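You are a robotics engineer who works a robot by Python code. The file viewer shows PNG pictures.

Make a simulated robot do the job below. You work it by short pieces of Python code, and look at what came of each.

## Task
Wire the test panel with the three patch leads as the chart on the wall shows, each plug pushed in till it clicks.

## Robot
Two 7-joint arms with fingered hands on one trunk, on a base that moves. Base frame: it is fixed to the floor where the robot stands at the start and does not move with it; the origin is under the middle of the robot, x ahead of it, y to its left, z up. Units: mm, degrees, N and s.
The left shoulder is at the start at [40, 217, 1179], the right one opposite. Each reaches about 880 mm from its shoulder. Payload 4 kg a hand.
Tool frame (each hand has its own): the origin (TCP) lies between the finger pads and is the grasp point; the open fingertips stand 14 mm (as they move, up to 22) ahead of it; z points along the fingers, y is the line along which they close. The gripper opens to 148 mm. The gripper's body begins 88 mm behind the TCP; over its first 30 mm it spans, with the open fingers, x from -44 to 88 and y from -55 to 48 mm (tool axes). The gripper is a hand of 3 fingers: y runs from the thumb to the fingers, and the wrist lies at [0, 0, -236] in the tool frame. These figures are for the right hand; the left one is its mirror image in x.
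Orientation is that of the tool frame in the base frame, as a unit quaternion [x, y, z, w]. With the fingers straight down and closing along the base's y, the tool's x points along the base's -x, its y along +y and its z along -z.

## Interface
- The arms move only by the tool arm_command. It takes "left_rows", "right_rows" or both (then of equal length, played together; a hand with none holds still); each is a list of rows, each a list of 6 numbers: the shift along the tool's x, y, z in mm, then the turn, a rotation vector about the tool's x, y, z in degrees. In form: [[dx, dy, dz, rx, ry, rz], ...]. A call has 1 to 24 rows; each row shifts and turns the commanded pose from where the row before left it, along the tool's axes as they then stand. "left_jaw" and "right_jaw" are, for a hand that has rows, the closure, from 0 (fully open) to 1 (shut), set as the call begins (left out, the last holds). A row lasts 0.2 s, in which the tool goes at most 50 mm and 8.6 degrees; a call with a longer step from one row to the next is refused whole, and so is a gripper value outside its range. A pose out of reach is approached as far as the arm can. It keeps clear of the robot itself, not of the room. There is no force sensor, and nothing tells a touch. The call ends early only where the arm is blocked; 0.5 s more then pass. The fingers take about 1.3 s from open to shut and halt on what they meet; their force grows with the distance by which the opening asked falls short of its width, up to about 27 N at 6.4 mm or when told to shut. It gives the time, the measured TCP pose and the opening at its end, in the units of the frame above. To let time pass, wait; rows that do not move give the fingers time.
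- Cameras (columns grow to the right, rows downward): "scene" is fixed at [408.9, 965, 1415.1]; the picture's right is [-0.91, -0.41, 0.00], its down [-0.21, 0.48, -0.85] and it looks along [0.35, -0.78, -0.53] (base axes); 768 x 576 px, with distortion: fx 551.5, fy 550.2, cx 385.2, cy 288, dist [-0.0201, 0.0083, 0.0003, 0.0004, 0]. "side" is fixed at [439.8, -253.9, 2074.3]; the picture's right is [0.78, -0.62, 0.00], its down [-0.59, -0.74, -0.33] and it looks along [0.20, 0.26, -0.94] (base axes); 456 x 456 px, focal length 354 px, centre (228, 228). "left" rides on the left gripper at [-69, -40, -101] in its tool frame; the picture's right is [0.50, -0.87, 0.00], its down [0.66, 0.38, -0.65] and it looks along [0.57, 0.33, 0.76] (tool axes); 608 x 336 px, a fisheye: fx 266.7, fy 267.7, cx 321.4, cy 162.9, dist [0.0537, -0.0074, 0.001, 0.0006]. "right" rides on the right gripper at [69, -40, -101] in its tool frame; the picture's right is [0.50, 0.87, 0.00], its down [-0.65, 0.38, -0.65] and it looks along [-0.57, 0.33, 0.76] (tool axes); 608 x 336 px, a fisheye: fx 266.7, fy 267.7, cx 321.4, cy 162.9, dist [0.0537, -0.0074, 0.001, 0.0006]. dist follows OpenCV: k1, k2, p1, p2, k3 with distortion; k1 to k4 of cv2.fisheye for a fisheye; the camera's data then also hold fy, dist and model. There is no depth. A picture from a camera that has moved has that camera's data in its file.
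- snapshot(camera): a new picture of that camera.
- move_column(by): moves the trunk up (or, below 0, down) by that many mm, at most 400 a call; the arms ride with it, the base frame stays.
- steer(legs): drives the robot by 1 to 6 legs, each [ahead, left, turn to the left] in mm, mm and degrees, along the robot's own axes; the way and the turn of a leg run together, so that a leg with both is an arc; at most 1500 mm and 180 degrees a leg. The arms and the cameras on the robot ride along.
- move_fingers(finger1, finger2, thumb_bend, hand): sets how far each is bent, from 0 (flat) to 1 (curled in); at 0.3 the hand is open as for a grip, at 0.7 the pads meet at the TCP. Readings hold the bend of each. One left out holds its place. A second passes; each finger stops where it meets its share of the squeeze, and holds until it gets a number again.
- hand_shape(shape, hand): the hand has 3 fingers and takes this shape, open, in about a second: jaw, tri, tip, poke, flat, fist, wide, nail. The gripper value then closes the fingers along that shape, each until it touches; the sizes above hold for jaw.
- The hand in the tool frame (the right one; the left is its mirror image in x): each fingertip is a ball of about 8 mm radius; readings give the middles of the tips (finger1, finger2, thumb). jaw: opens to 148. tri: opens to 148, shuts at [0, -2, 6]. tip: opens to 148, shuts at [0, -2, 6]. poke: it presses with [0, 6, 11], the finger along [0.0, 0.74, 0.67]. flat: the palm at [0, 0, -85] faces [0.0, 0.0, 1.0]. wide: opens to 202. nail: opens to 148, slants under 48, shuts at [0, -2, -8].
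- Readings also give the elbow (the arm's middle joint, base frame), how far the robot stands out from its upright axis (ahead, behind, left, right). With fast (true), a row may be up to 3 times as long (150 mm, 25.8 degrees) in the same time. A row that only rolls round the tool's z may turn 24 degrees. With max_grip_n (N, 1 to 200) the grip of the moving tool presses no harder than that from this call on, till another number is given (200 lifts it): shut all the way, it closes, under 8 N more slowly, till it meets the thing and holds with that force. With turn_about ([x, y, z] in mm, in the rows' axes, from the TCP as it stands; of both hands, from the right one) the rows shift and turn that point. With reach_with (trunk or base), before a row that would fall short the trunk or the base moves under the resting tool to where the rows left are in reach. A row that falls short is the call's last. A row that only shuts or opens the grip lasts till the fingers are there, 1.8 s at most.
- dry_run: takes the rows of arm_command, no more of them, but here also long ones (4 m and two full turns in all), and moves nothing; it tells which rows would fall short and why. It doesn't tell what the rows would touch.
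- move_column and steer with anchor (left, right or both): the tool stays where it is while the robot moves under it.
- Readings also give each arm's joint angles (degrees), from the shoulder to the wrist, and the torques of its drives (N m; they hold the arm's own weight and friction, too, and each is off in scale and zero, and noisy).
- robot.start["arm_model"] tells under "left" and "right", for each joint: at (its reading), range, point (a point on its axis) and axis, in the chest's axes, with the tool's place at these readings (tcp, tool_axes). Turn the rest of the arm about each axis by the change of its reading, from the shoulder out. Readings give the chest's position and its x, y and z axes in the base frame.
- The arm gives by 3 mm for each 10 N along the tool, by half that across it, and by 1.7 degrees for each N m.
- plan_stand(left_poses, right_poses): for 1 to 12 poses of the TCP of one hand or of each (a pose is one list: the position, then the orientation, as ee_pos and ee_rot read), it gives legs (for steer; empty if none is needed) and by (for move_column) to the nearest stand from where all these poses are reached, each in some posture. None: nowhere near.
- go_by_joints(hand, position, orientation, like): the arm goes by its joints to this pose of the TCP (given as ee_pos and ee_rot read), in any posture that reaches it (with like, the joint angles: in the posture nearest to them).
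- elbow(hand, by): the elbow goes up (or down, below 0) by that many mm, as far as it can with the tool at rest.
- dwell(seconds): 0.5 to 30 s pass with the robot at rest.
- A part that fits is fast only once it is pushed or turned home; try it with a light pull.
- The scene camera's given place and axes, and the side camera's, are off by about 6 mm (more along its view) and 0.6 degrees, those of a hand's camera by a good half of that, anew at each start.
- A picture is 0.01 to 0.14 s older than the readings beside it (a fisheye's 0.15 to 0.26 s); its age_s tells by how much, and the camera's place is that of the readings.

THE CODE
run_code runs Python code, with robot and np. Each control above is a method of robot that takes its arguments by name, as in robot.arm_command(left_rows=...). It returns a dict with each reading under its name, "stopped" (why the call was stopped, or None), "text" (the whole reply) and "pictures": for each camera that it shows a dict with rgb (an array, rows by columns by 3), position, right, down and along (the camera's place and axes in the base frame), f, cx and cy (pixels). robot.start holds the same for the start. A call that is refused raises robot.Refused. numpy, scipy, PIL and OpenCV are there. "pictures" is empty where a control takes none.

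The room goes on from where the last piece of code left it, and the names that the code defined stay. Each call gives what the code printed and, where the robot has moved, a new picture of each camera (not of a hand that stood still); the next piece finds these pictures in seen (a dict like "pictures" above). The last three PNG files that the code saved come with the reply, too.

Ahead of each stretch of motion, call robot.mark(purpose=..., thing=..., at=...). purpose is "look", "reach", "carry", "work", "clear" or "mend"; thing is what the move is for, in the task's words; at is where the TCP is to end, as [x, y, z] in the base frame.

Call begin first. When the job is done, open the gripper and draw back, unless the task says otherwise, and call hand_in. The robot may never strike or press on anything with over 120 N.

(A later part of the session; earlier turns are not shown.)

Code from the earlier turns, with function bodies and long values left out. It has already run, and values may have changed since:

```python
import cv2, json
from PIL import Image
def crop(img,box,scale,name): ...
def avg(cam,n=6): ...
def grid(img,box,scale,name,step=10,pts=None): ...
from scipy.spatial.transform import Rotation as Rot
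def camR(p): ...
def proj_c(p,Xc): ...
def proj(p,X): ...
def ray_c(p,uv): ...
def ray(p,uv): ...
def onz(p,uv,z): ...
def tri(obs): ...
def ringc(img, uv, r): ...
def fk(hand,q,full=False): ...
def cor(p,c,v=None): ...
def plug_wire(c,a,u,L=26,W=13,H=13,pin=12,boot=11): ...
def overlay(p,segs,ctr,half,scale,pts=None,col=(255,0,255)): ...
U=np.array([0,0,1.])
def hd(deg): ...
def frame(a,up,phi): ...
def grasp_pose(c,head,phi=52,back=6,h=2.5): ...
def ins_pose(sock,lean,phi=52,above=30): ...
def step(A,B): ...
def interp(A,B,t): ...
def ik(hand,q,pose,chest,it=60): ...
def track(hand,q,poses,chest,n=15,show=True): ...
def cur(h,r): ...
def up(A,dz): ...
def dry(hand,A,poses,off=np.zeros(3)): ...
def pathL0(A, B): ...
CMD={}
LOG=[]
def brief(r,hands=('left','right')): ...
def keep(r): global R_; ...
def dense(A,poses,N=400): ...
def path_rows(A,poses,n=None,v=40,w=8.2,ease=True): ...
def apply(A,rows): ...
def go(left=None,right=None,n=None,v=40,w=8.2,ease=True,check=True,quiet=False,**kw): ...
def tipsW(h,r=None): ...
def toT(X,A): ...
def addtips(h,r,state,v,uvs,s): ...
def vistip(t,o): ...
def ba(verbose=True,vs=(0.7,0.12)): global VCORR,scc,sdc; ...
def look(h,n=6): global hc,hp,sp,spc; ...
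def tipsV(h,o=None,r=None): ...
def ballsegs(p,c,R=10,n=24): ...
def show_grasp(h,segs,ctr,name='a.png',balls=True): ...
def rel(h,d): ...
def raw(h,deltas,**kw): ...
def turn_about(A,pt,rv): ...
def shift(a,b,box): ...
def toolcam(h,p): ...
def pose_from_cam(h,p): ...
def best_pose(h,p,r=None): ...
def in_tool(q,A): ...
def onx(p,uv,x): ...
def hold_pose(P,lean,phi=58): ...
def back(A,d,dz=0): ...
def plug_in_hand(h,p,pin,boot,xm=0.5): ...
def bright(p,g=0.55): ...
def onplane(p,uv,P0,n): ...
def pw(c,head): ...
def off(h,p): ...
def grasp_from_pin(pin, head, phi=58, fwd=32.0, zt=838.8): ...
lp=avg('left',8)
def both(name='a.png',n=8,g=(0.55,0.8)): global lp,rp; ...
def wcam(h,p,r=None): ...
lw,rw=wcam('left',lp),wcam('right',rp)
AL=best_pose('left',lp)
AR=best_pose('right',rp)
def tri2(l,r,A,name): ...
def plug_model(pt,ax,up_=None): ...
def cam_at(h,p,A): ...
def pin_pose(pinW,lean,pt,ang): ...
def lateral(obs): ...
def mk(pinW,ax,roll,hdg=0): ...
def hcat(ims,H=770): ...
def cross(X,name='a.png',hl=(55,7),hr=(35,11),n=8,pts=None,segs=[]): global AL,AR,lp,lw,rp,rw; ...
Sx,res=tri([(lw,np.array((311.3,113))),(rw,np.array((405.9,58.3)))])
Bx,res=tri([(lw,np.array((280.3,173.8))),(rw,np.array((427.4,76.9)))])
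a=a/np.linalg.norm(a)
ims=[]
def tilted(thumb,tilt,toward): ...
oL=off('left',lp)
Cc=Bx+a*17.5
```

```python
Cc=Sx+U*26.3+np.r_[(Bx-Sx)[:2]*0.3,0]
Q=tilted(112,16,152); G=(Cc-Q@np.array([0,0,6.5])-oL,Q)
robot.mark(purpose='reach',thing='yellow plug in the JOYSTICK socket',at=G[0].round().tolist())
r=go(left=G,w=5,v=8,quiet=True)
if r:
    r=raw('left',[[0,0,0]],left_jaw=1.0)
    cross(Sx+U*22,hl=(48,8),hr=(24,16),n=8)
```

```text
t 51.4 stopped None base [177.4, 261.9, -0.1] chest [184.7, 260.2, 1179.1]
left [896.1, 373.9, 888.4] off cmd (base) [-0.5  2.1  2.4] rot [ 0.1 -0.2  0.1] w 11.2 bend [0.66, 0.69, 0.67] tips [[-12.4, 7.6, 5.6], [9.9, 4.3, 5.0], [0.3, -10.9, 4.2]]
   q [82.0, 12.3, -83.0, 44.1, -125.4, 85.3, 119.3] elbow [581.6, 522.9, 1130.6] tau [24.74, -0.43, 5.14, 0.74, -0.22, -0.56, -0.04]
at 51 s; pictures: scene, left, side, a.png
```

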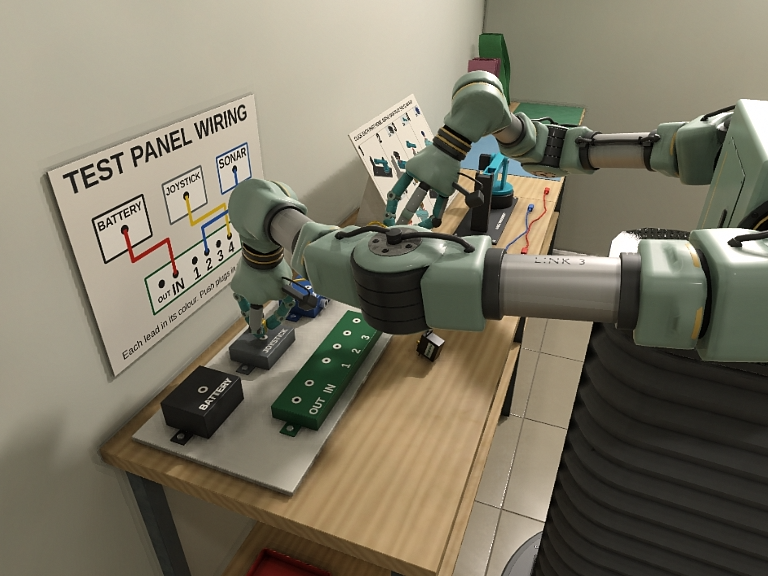

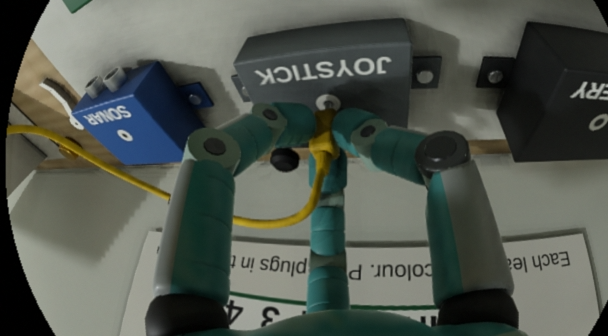

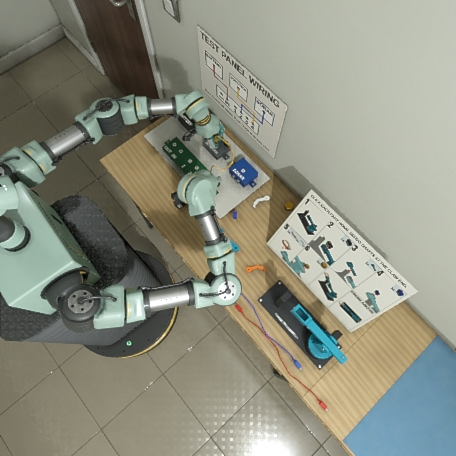

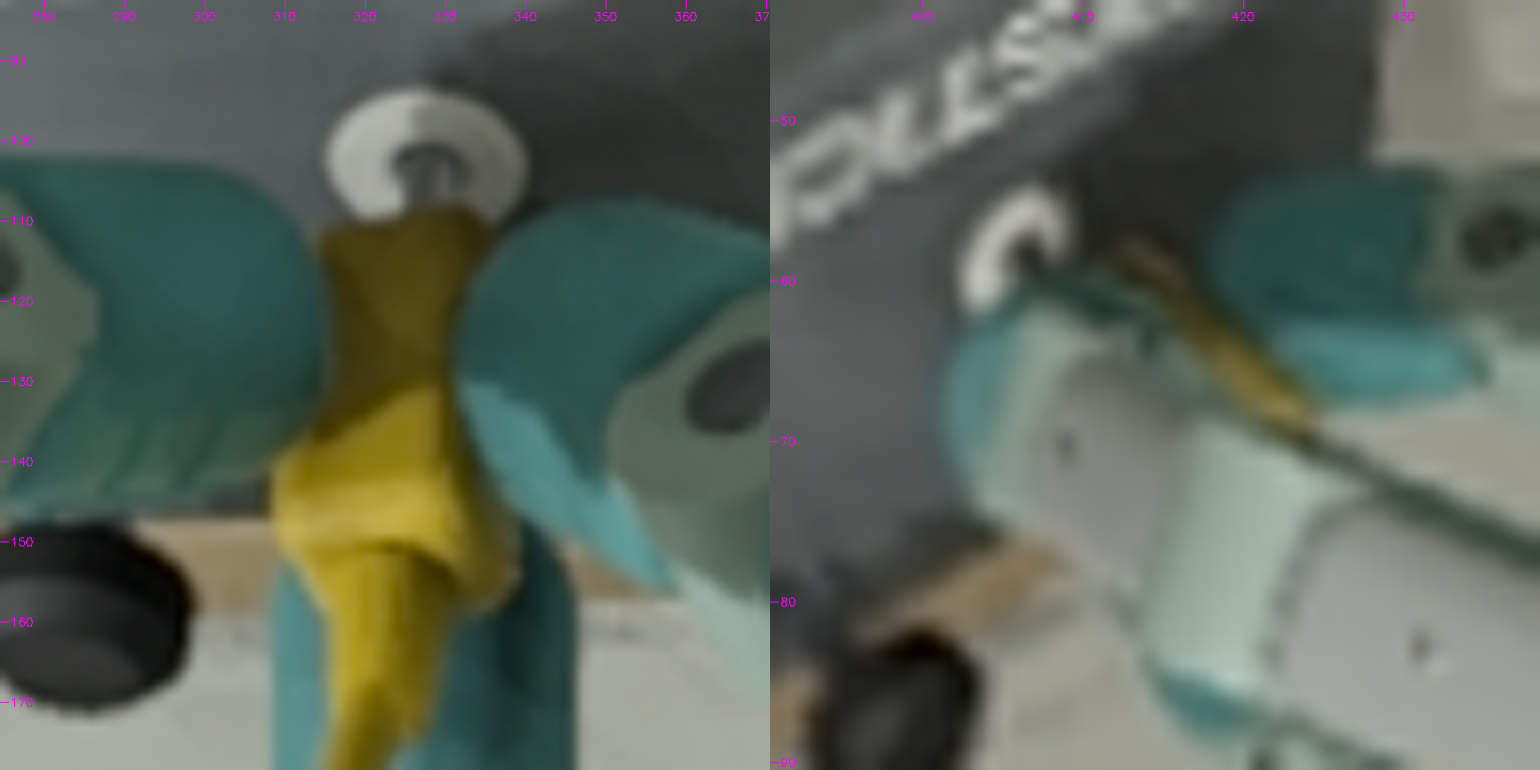

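```python
robot.mark(purpose='work',thing='yellow plug in the JOYSTICK socket',at=rel('left',[0,0,-14])[0].round().tolist())
r=raw('left',[[0,0,-2]]*7+[[0,0,0]])
cross(Sx+U*14,hl=(48,8),hr=(24,16),n=8)
```

```text
t 53.4 stopped None base [177.4, 261.9, -0.1] chest [183.0, 260.8, 1178.5]
left [894.2, 372.9, 880.6] off cmd (base) [-2.4  1.1  8.6] rot [-0.  -0.3  0.2] w 13.2 bend [0.68, 0.69, 0.68] tips [[-12.0, 5.6, 3.5], [9.9, 4.3, 5.0], [-0.2, -7.9, 3.4]]
   q [81.2, 12.0, -82.8, 43.4, -125.4, 84.2, 119.3] elbow [581.1, 522.7, 1129.9] tau [17.9, -0.84, 3.54, 1.01, 0.02, -0.55, -0.08]
at 53 s; pictures: scene, left, side, a.png
```

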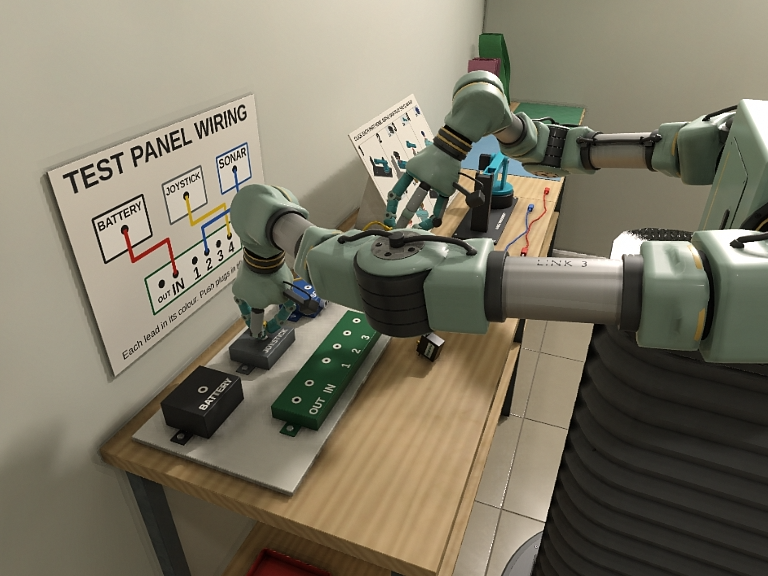

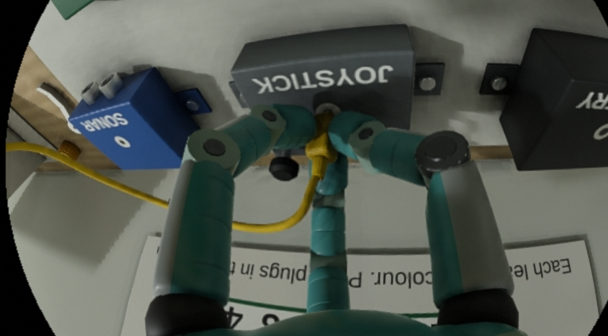

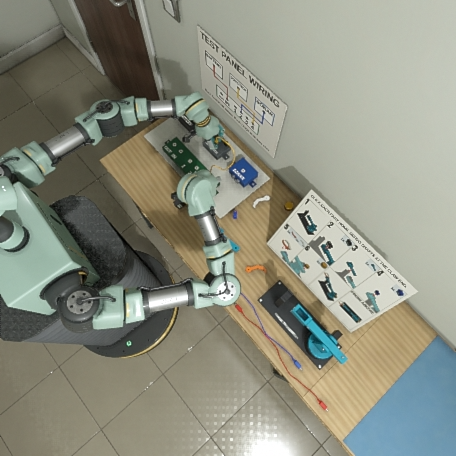

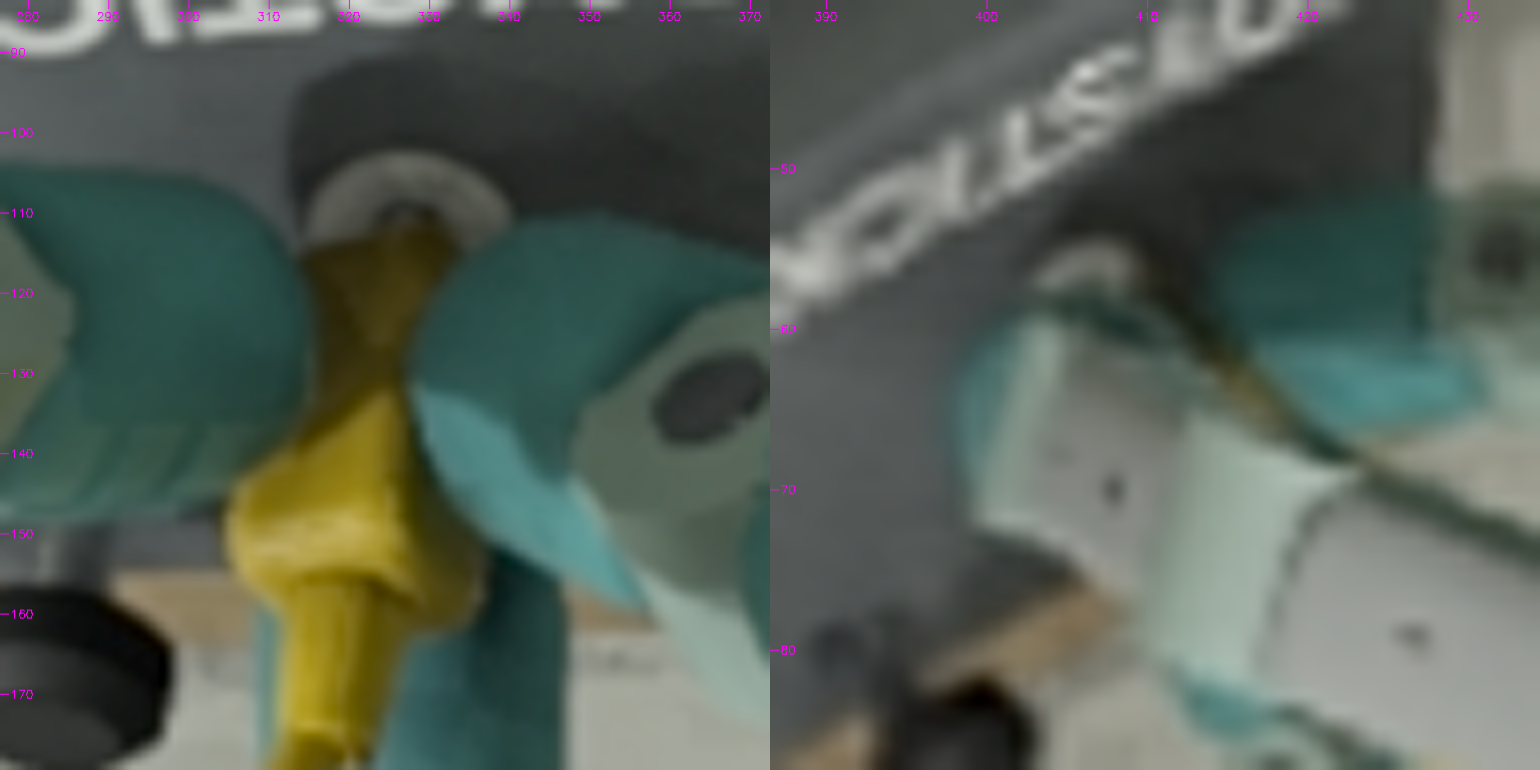

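```python
def depth_from(cam,s_uv,b_uv,zs):
    S0=onz(cam,s_uv,zs); d=ray(cam,np.array(b_uv,float))
    # nearest point of the boot's ray to the upright line through the socket
    A=np.array([d,-U]).T; t=np.linalg.lstsq(A,S0-cam['position'],rcond=None)[0]; Bq=cam['position']+d*t[0]
    print('socket',S0,'boot end height %.1f'%t[1],'gap %.1f'%(t[1]-34.5),'side offset',(Bq-S0-U*t[1]).round(1)); return S0,t[1]
S0,hb_=depth_from(lw,(327.3,112.3),(316.8,177),856.2)
Image.fromarray(overlay(lw,mk(S0+U*(hb_-50),-U,-10,122),S0+U*18,48,10)).save('a.png')
for e in LOG[-4:]: print(e['left_joint torques'],e['left_ee_pos'])
```

```text
socket [896.4  370.76 856.2 ] boot end height 41.1 gap 6.6 side offset [-0.3 -1.5  0. ]
[23.23, 0.52, 5.39, 1.38, 0.22, 0.0, -0.02] [883.4, 393.1, 886.0]
[23.01, 0.5, 4.74, 1.14, -0.15, -0.18, 0.03] [896.4, 372.4, 887.1]
[24.74, -0.43, 5.14, 0.74, -0.22, -0.56, -0.04] [896.1, 373.9, 888.4]
[17.9, -0.84, 3.54, 1.01, 0.02, -0.55, -0.08] [894.2, 372.9, 880.6]
at 53 s; pictures: a.png
```

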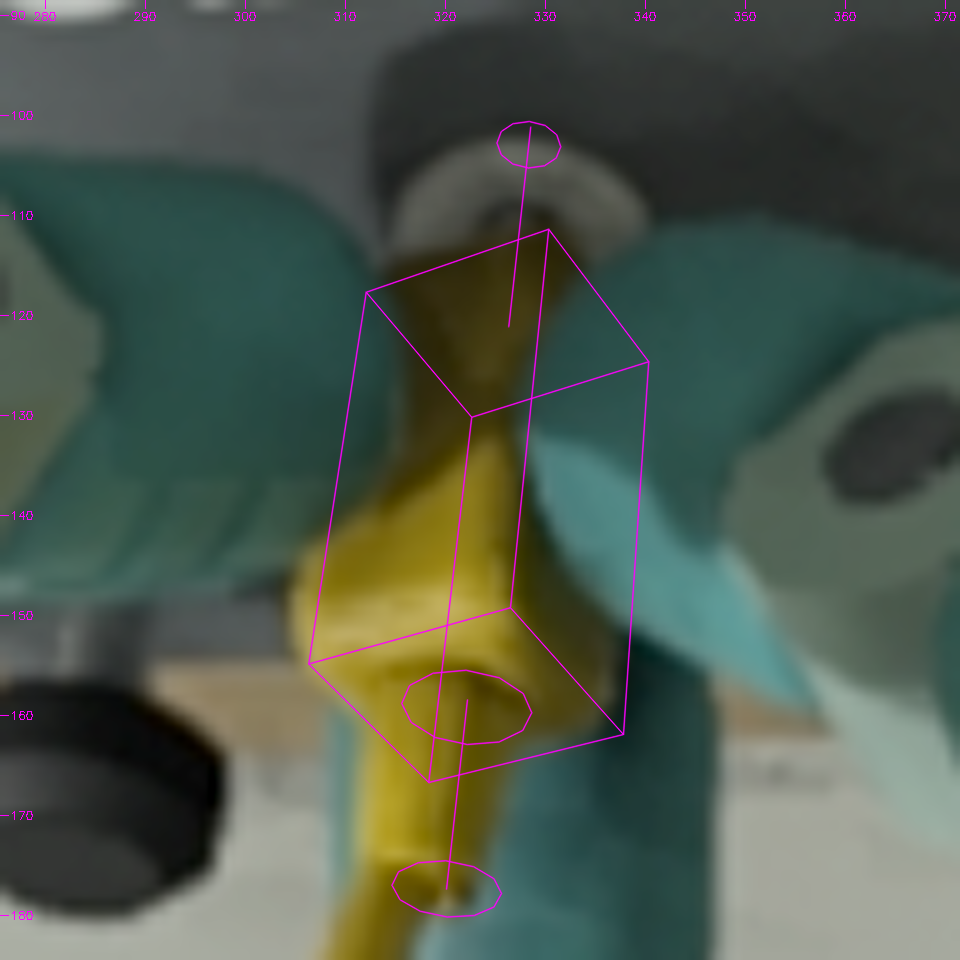

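```python
robot.mark(purpose='work',thing='yellow plug in the JOYSTICK socket',at=rel('left',[0.8,0.8,-7])[0].round().tolist())
r=raw('left',[[0.4,0.4,-1.75]]*2+[[0,0,-1.75]]*2+[[0,0,0]])
cross(Sx+U*14,hl=(48,8),hr=(24,16),n=8)
```

```text
t 55.0 stopped None base [177.3, 261.9, -0.1] chest [179.9, 261.4, 1178.2]
left [890.9, 375.9, 875.4] off cmd (base) [-6.5  3.3 10.4] rot [-0.  -0.1  0.1] w 12.1 bend [0.69, 0.73, 0.69] tips [[-7.1, 11.6, 3.0], [8.3, -7.3, 0.8], [0.0, -4.3, 1.2]]
   q [80.5, 11.9, -82.7, 42.5, -125.1, 83.9, 118.6] elbow [577.8, 519.7, 1123.8] tau [19.43, -2.26, 3.9, 0.49, -0.95, -3.44, 0.08]
at 55 s; pictures: scene, left, side, a.png
```

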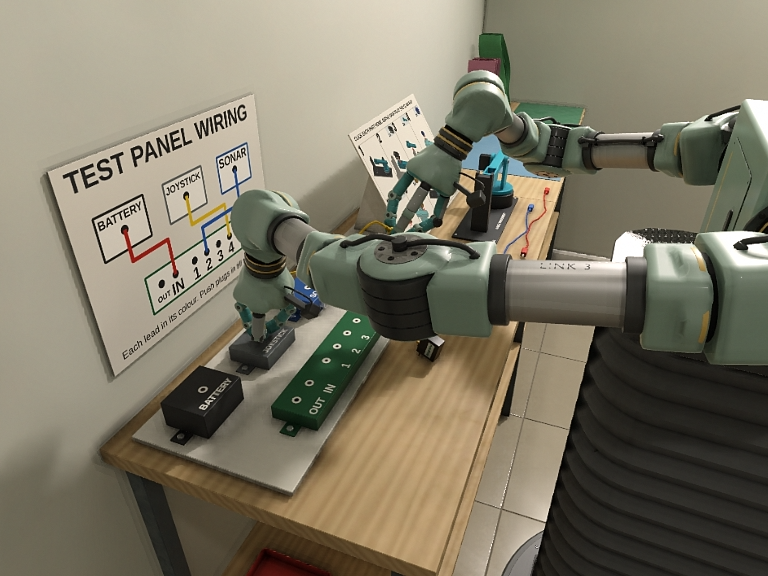

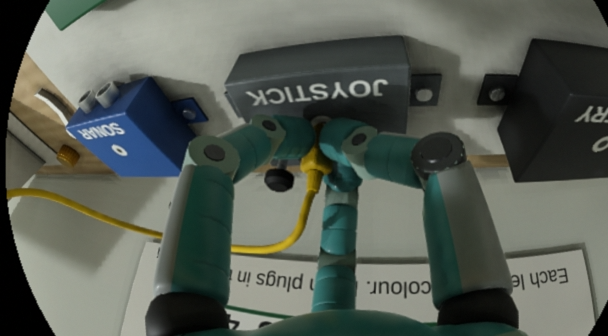

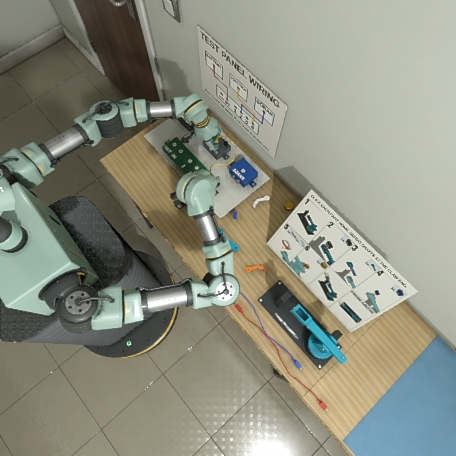

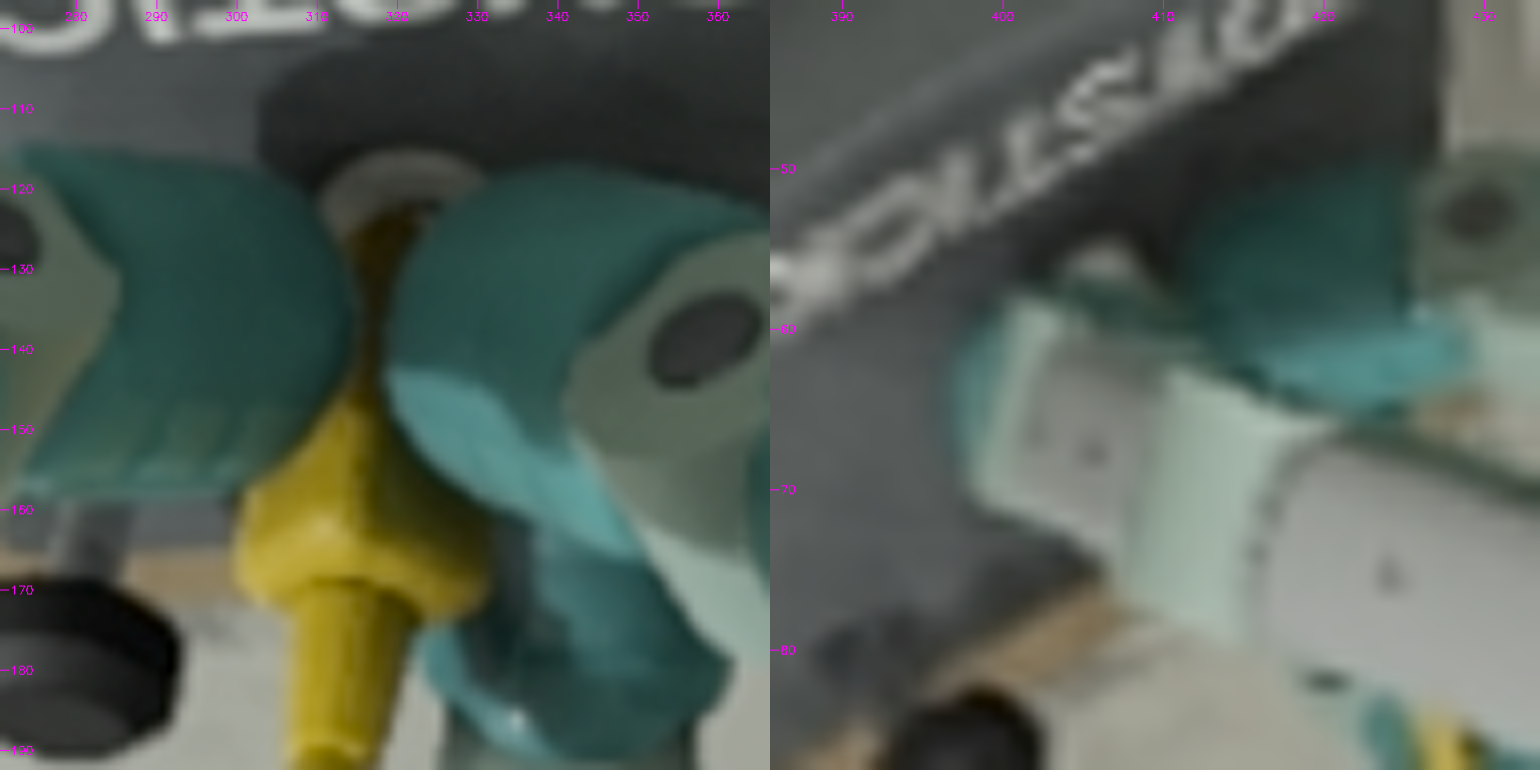

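```python
robot.mark(purpose='mend',thing='yellow plug in the JOYSTICK socket',at=rel('left',[-0.8,-0.8,17])[0].round().tolist())
r=raw('left',[[-0.4,-0.4,4]]*2)
r=raw('left',[[0,0,3],[0,0,4],[0,0,4]],left_jaw=0.76)
cross(Sx+U*18,hl=(48,8),hr=(24,16),n=8)
```

```text
t 55.9 stopped None base [177.4, 261.9, -0.1] chest [182.7, 260.8, 1178.7]
left [890.6, 375.5, 875.9] off cmd (base) [-6.   3.7  2.9] rot [0.1 0.2 0.2] w 12.1 bend [0.7, 0.73, 0.69] tips [[-7.1, 11.6, 3.0], [8.3, -7.3, 0.8], [0.0, -4.3, 1.2]]
   q [80.7, 12.2, -82.9, 43.5, -125.3, 84.3, 119.2] elbow [581.2, 522.5, 1123.8] tau [26.54, -2.02, 6.14, 1.29, -0.74, -3.19, 0.05]
t 57.8 stopped None base [177.4, 261.9, -0.1] chest [185.3, 260.0, 1178.5]
left [894.9, 374.6, 884.3] off cmd (base) [-1.7  2.8  0.3] rot [-0.  -0.1  0.1] w 35.3 bend [0.6, 0.61, 0.6] tips [[-22.9, 12.8, 5.9], [22.1, 12.9, 6.3], [0.2, -25.6, 6.2]]
   q [81.8, 12.7, -83.0, 44.8, -125.5, 85.0, 119.8] elbow [579.0, 524.9, 1132.8] tau [23.26, 0.48, 4.93, 1.65, -0.1, -0.12, 0.04]
at 58 s; pictures: scene, left, side, a.png
```

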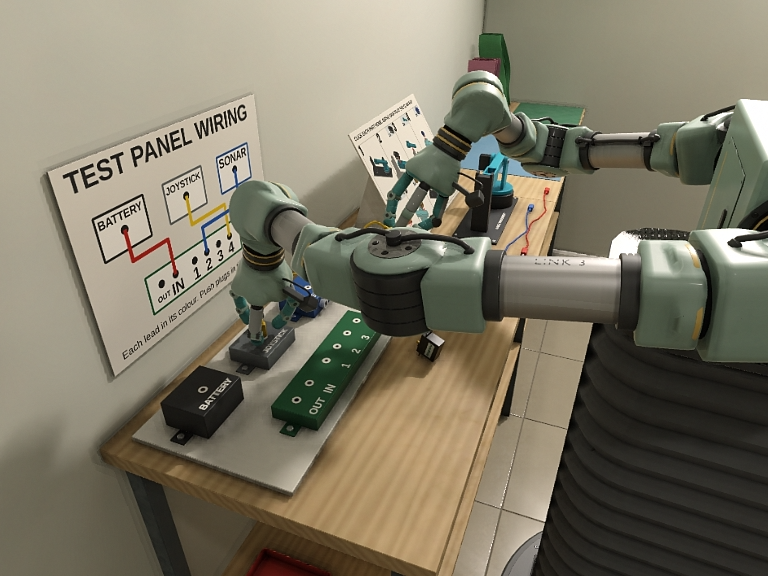

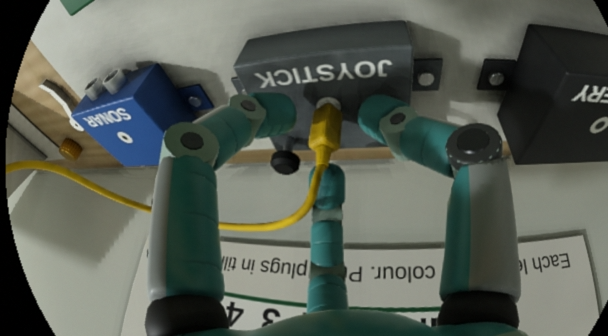

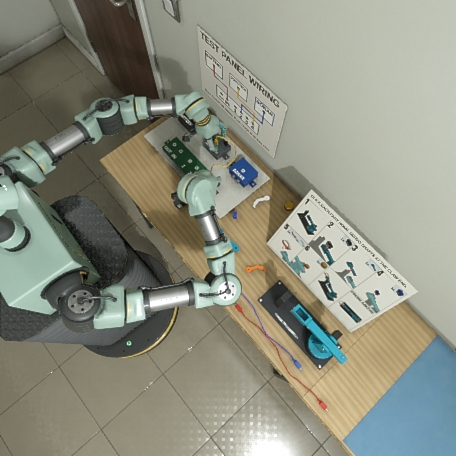

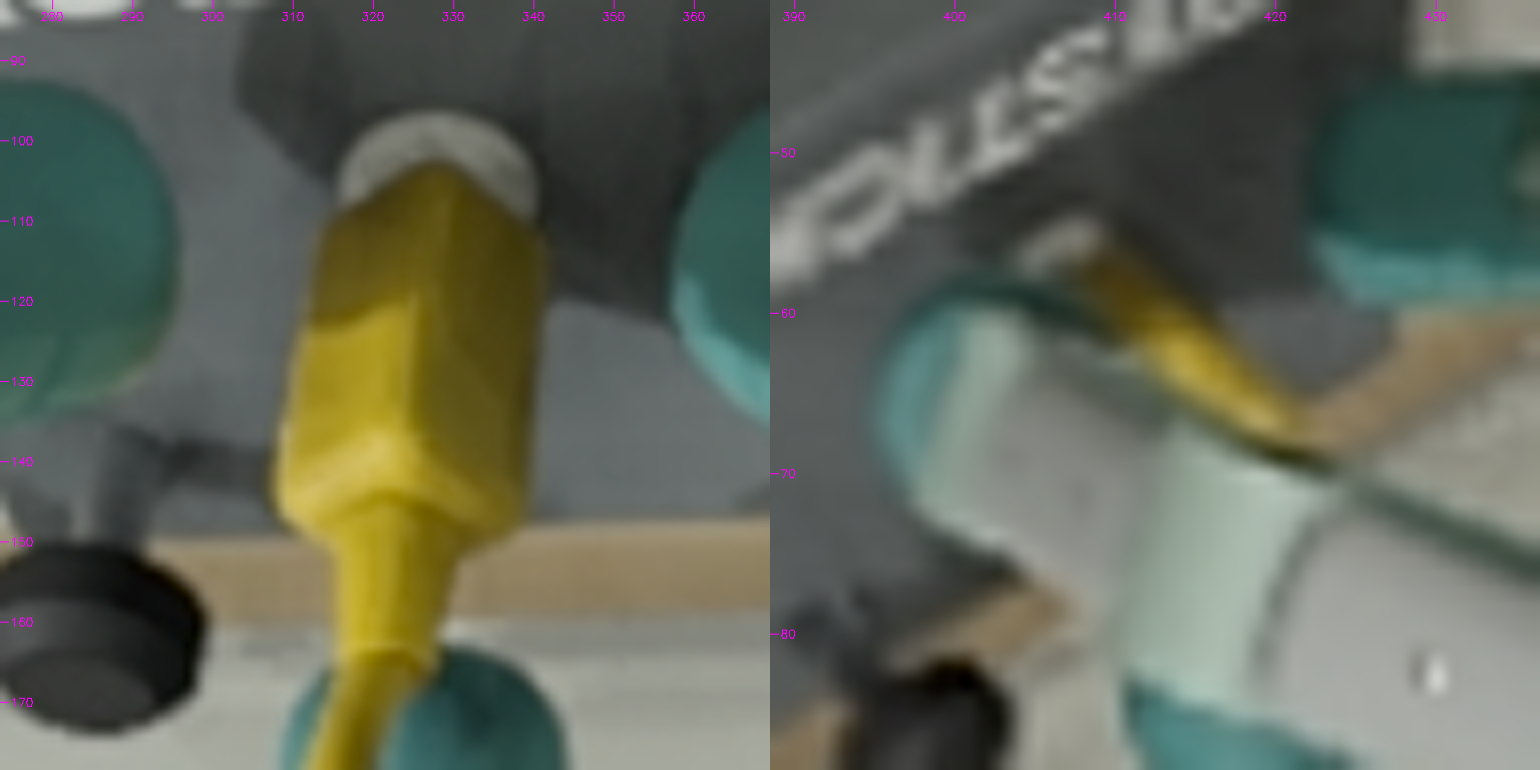

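```python
S0,hb_=depth_from(lw,(328.2,105.8),(321.7,166),856.2)
ims=[]
for g in(hb_-34.5,0):
    sg=mk(S0+U*(g-15.5),-U,-35,122); ims.append(hcat([overlay(lw,sg,S0+U*18,48,8),overlay(rw,sg,S0+U*18,24,16)]))
Image.fromarray(np.vstack(ims)).save('a.png')
s5=avg('scene',8)
Image.fromarray(hcat([overlay(cor(bright(s5,0.7),'scene'),[],S0+U*18,20,18),overlay(cor(bright(s5,0.7),'scene'),mk(S0+U*(hb_-50),-U,-35,122),S0+U*18,20,18)])).save('b.png')
```

```text
socket [896.21 372.83 856.2 ] boot end height 39.8 gap 5.3 side offset [0.  0.1 0. ]
at 58 s; pictures: a.png, b.png
```

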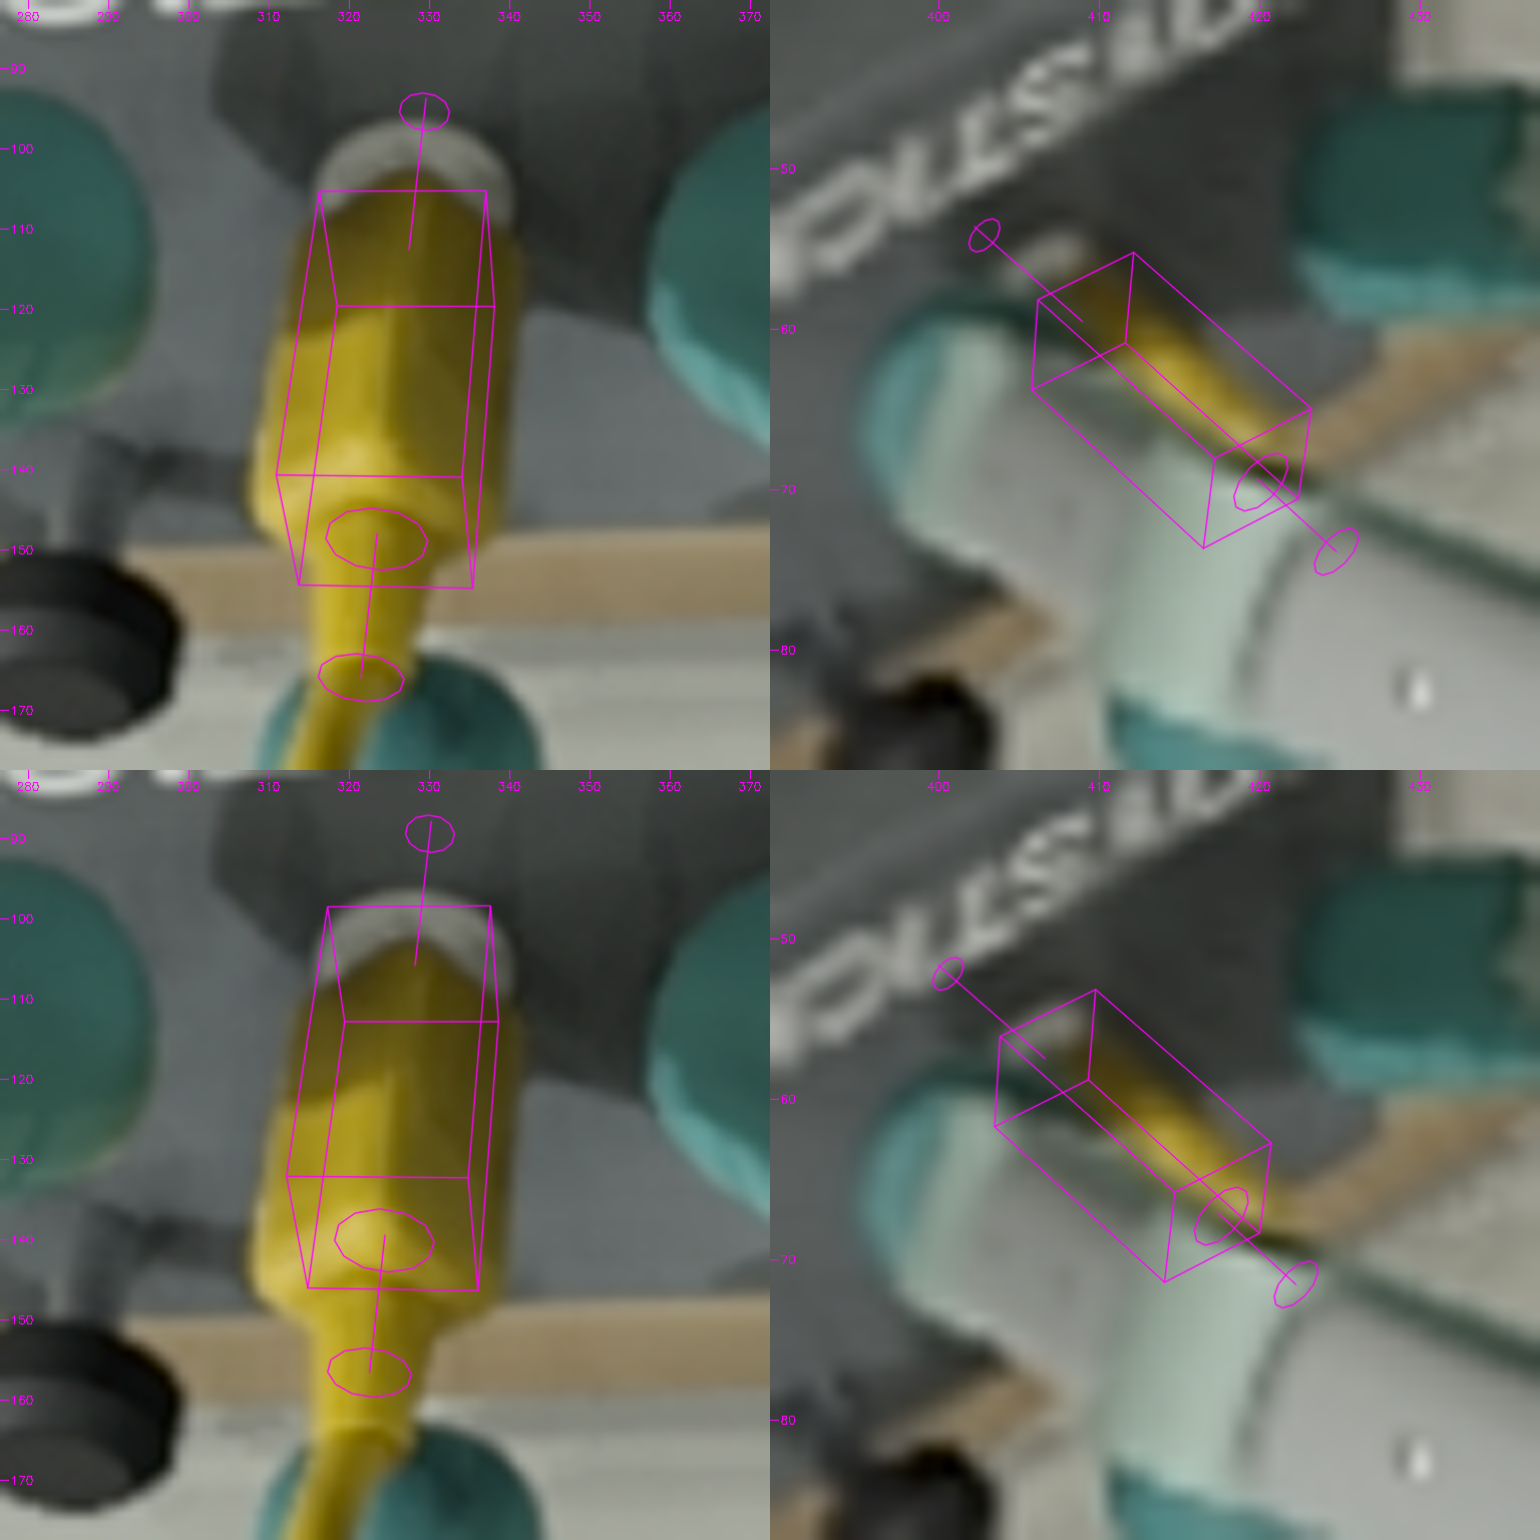

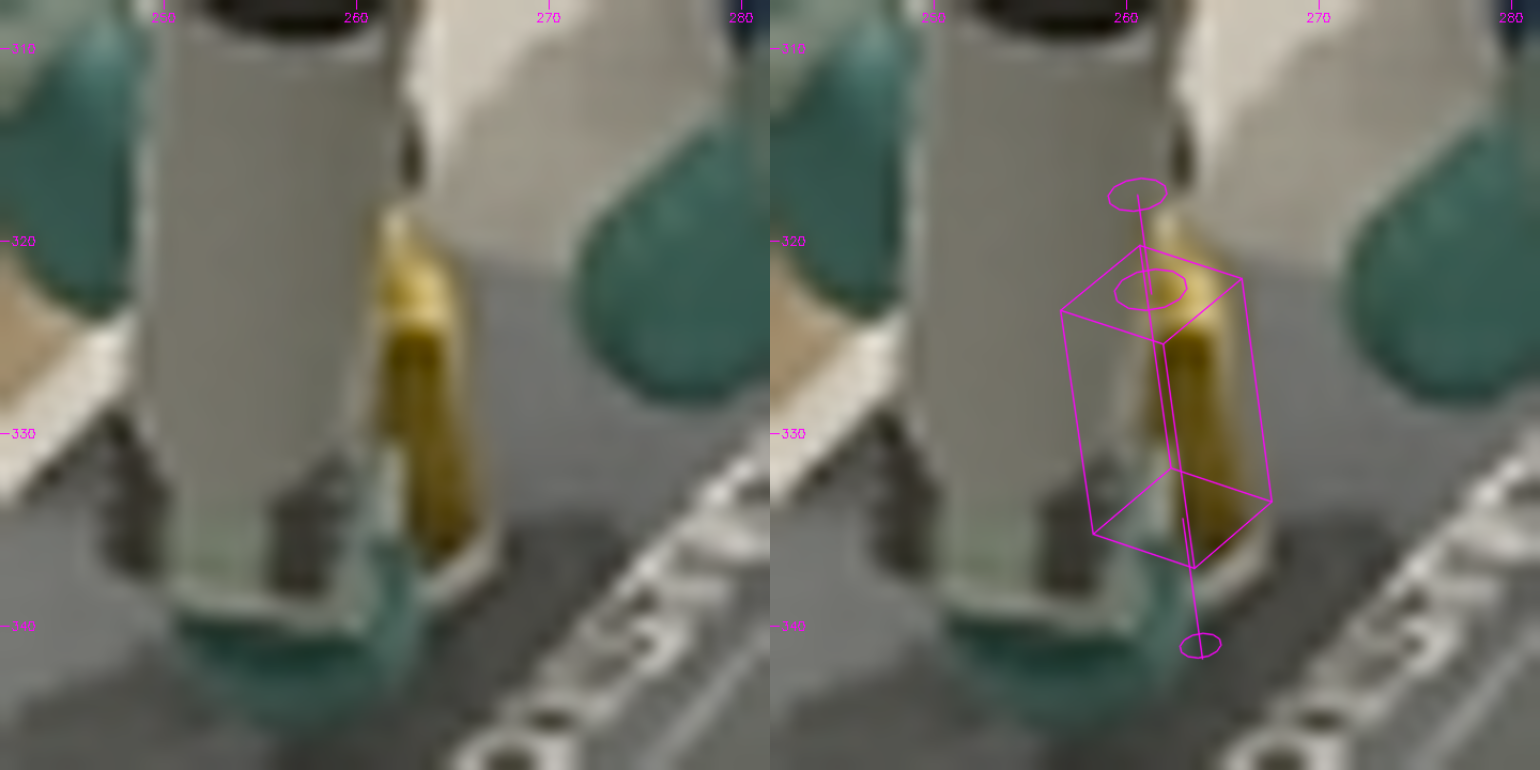

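```python
def force(h,e,e0):
    q=np.array(e[h+'_joint angles']); P,Q,pp,aa=fk(h,q,True); P=P+Q[:,2]*6
    J=np.cross(aa,P-pp)/1000; dt=np.array(e[h+'_joint torques'])-np.array(e0[h+'_joint torques'] if isinstance(e0,dict) else e0)
    w=1/np.array([0.5,0.5,0.35,0.35,0.15,0.15,0.05])
    return -np.linalg.lstsq(J*w[:,None],dt*w,rcond=None)[0]   # force of the world on the hand
free=(np.array(LOG[-1]['left_joint torques'])+np.array(LOG[-6]['left_joint torques']))/2
for e in LOG[-6:]: print(e['t'],e['left_ee_pos'],e['chest position'],force('left',e,free).round(1))
Cc=S0+U*30
for ti,to in[(12,175),(9,175),(6,175),(3,175)]:
    Q=tilted(132,ti,to); G=(Cc-Q@np.array([0,0,6.5]),Q); print(ti,dry('left',CMD['left'],[G,up(G,-20)]).split('\n')[0][:200])
```

```text
49.6 [896.4, 372.4, 887.1] [184.8, 260.0, 1179.1] [-0.3 -0.1  0.4]
51.4 [896.1, 373.9, 888.4] [184.7, 260.2, 1179.1] [-1.9  0.6 -1.1]
53.4 [894.2, 372.9, 880.6] [183.0, 260.8, 1178.5] [-4.4  2.8  9.6]
55.0 [890.9, 375.9, 875.4] [179.9, 261.4, 1178.2] [-19.6   6.7  14.8]
55.9 [890.6, 375.5, 875.9] [182.7, 260.8, 1178.7] [-15.    5.5   2.2]
57.8 [894.9, 374.6, 884.3] [185.3, 260.0, 1178.5] [ 0.3  0.1 -0.4]
12 every row is in reach
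9 every row is in reach
6 left hand would fall short: row 1, 2 (row 1: the arm is stretched; short by 2.0 mm and 5.0 degrees; no clear posture reaches the last pose from here; it does with the base 100.0 mm ahead and 0.0 to th
3 left hand would fall short: row 1, 2 (row 1: the arm is stretched; short by 4.0 mm and 10.0 degrees; no clear posture reaches the last pose from here; it does with the base 100.0 mm ahead and 0.0 to t
at 58 s; pictures: scene, side
```

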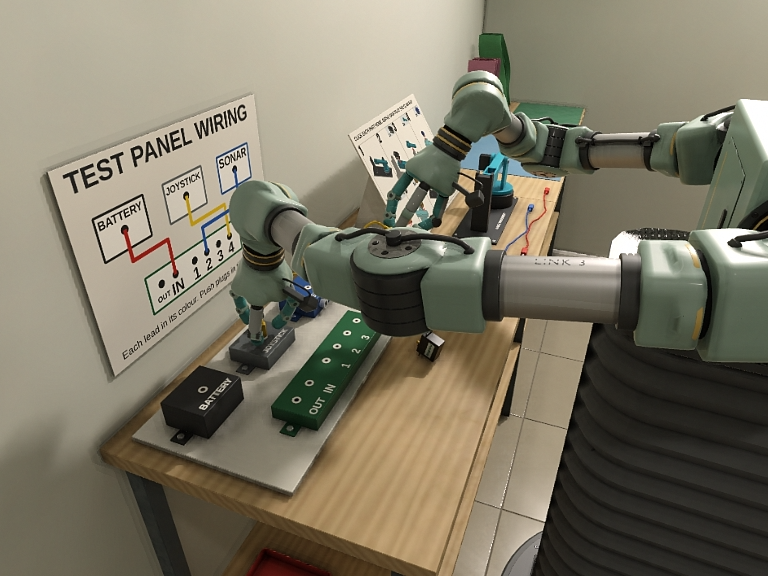

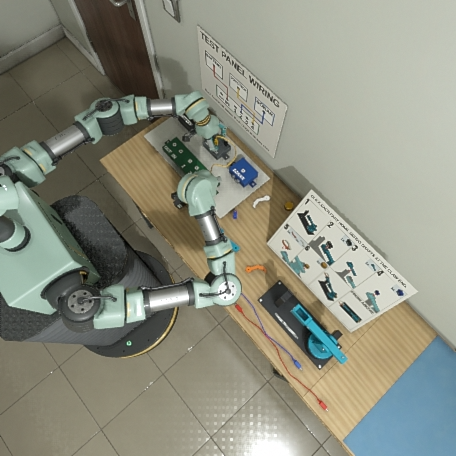

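```python
S0=np.array([896.6,371.6,856.2])
oL=np.array([-1.1,1.4,1.3])
Q=tilted(114,9.5,175); G=(S0+U*39.5-Q@np.array([0,0,6.0])-oL,Q)
robot.mark(purpose='reach',thing='yellow plug in the JOYSTICK socket',at=G[0].round().tolist())
r=go(left=G,w=4,v=8,left_jaw=0.80)
if r:
    freeL=np.array(r['left_joint torques'])
    r=raw('left',[[0,0,0]],left_jaw=0.955)
    cross(S0+U*25,hl=(48,8),hr=(24,16),n=8)
```

```text
rows 4
t 59.4 stopped None base [177.4, 261.9, -0.1] chest [185.4, 259.7, 1178.5]
left [895.8, 372.4, 903.4] off cmd (base) [-0.9  2.1  3.1] rot [ 0.4 -0.1  0. ] w 29.1 bend [0.62, 0.62, 0.62] tips [[-19.1, 10.6, 5.8], [20.0, 12.0, 6.1], [-0.2, -22.3, 5.4]]
   q [86.0, 1.9, -87.8, 25.3, -125.1, 93.2, 110.3] elbow [585.0, 457.8, 1156.6] tau [24.3, 0.41, 3.08, 1.01, -0.1, 0.0, 0.01]
t 61.2 stopped None base [177.4, 261.9, -0.1] chest [185.3, 259.7, 1178.5]
left [895.7, 372.4, 903.4] off cmd (base) [-1.   2.1  3.1] rot [ 0.4 -0.1  0. ] w 10.4 bend [0.7, 0.71, 0.67] tips [[-8.3, 4.8, 4.1], [7.0, 3.9, 3.5], [0.2, -10.4, 4.2]]
   q [86.0, 1.9, -87.8, 25.3, -125.1, 93.2, 110.3] elbow [585.0, 457.8, 1156.6] tau [24.39, -0.14, 3.24, 0.4, -0.03, -0.05, -0.06]
at 61 s; pictures: scene, left, side, a.png
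```

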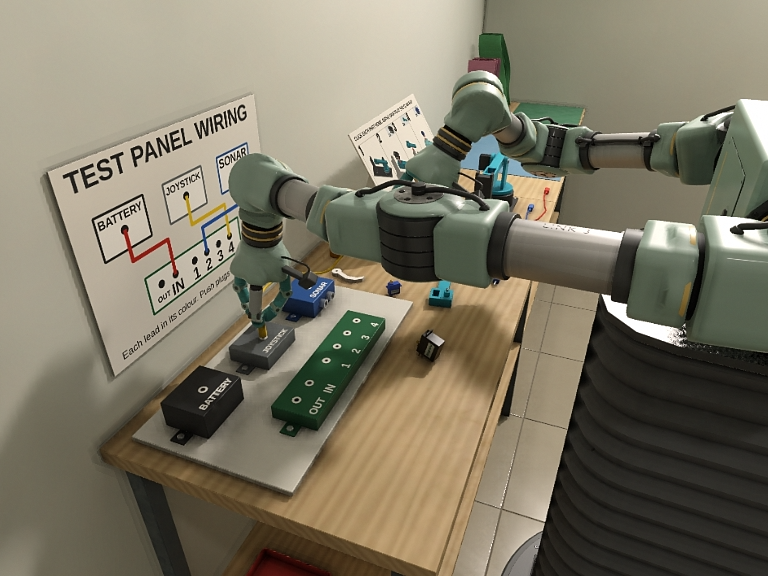

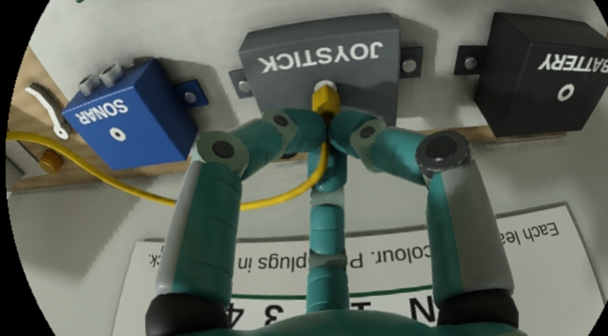

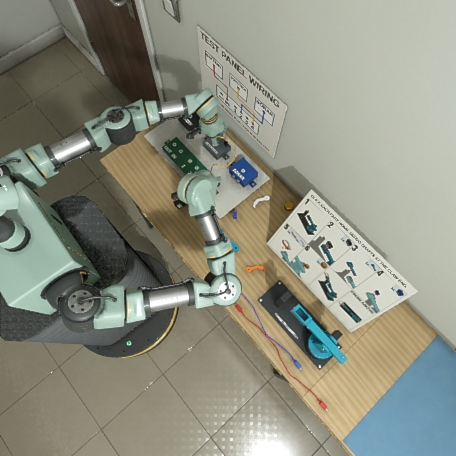

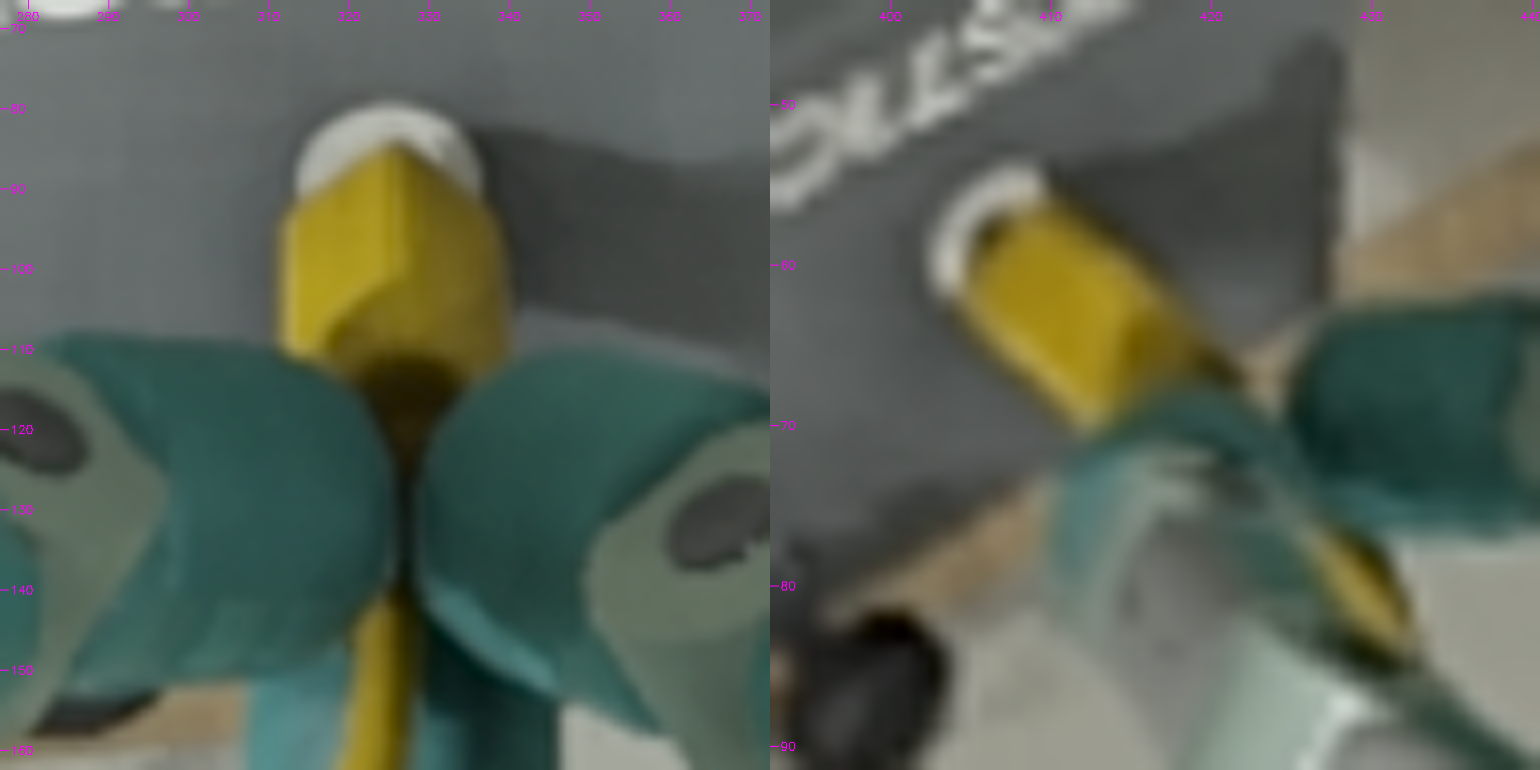

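```python
r=keep(robot.move_fingers(finger1=0.683,finger2=0.683,thumb_bend=0.683,hand='left')); brief(r,['left'])
robot.mark(purpose='work',thing='yellow plug in the JOYSTICK socket',at=rel('left',[0,0,-20])[0].round().tolist())
r=raw('left',[[0,0,-3]]*6+[[0,0,-2],[0,0,0]])
print('force',force('left',r,freeL))
cross(S0+U*20,hl=(48,8),hr=(24,16),n=8)
```

```text
t 62.4 stopped None base [177.4, 261.9, -0.1] chest [185.5, 259.7, 1178.5]
left [895.8, 372.2, 903.3] off cmd (base) [-0.9  1.9  3. ] rot [ 0.4 -0.1  0. ] w 6.1 bend [0.68, 0.68, 0.68] tips [[-10.8, 6.3, 5.6], [9.8, 6.0, 5.6], [0.2, -12.2, 6.0]]
   q [86.0, 1.9, -87.8, 25.3, -125.1, 93.2, 110.3] elbow [585.0, 457.8, 1156.6] tau [24.09, 0.16, 2.92, 0.47, -0.11, -0.02, 0.01]
t 64.5 stopped None base [177.4, 261.9, -0.1] chest [180.7, 259.6, 1178.8]
left [896.8, 372.0, 892.9] off cmd (base) [ 0.1  1.7 12.6] rot [ 0.3 -0.4  0.3] w 6.9 bend [0.66, 0.68, 0.68] tips [[-15.0, 7.7, 5.4], [9.8, 6.0, 5.6], [0.1, -8.6, 4.8]]
   q [84.9, -0.7, -87.3, 18.9, -124.5, 91.3, 107.4] elbow [584.2, 443.0, 1147.9] tau [14.19, -1.58, 1.54, 1.22, 0.31, -0.82, 0.02]
force [-7.77  3.47 18.49]
at 64 s; pictures: scene, left, side, a.png
```

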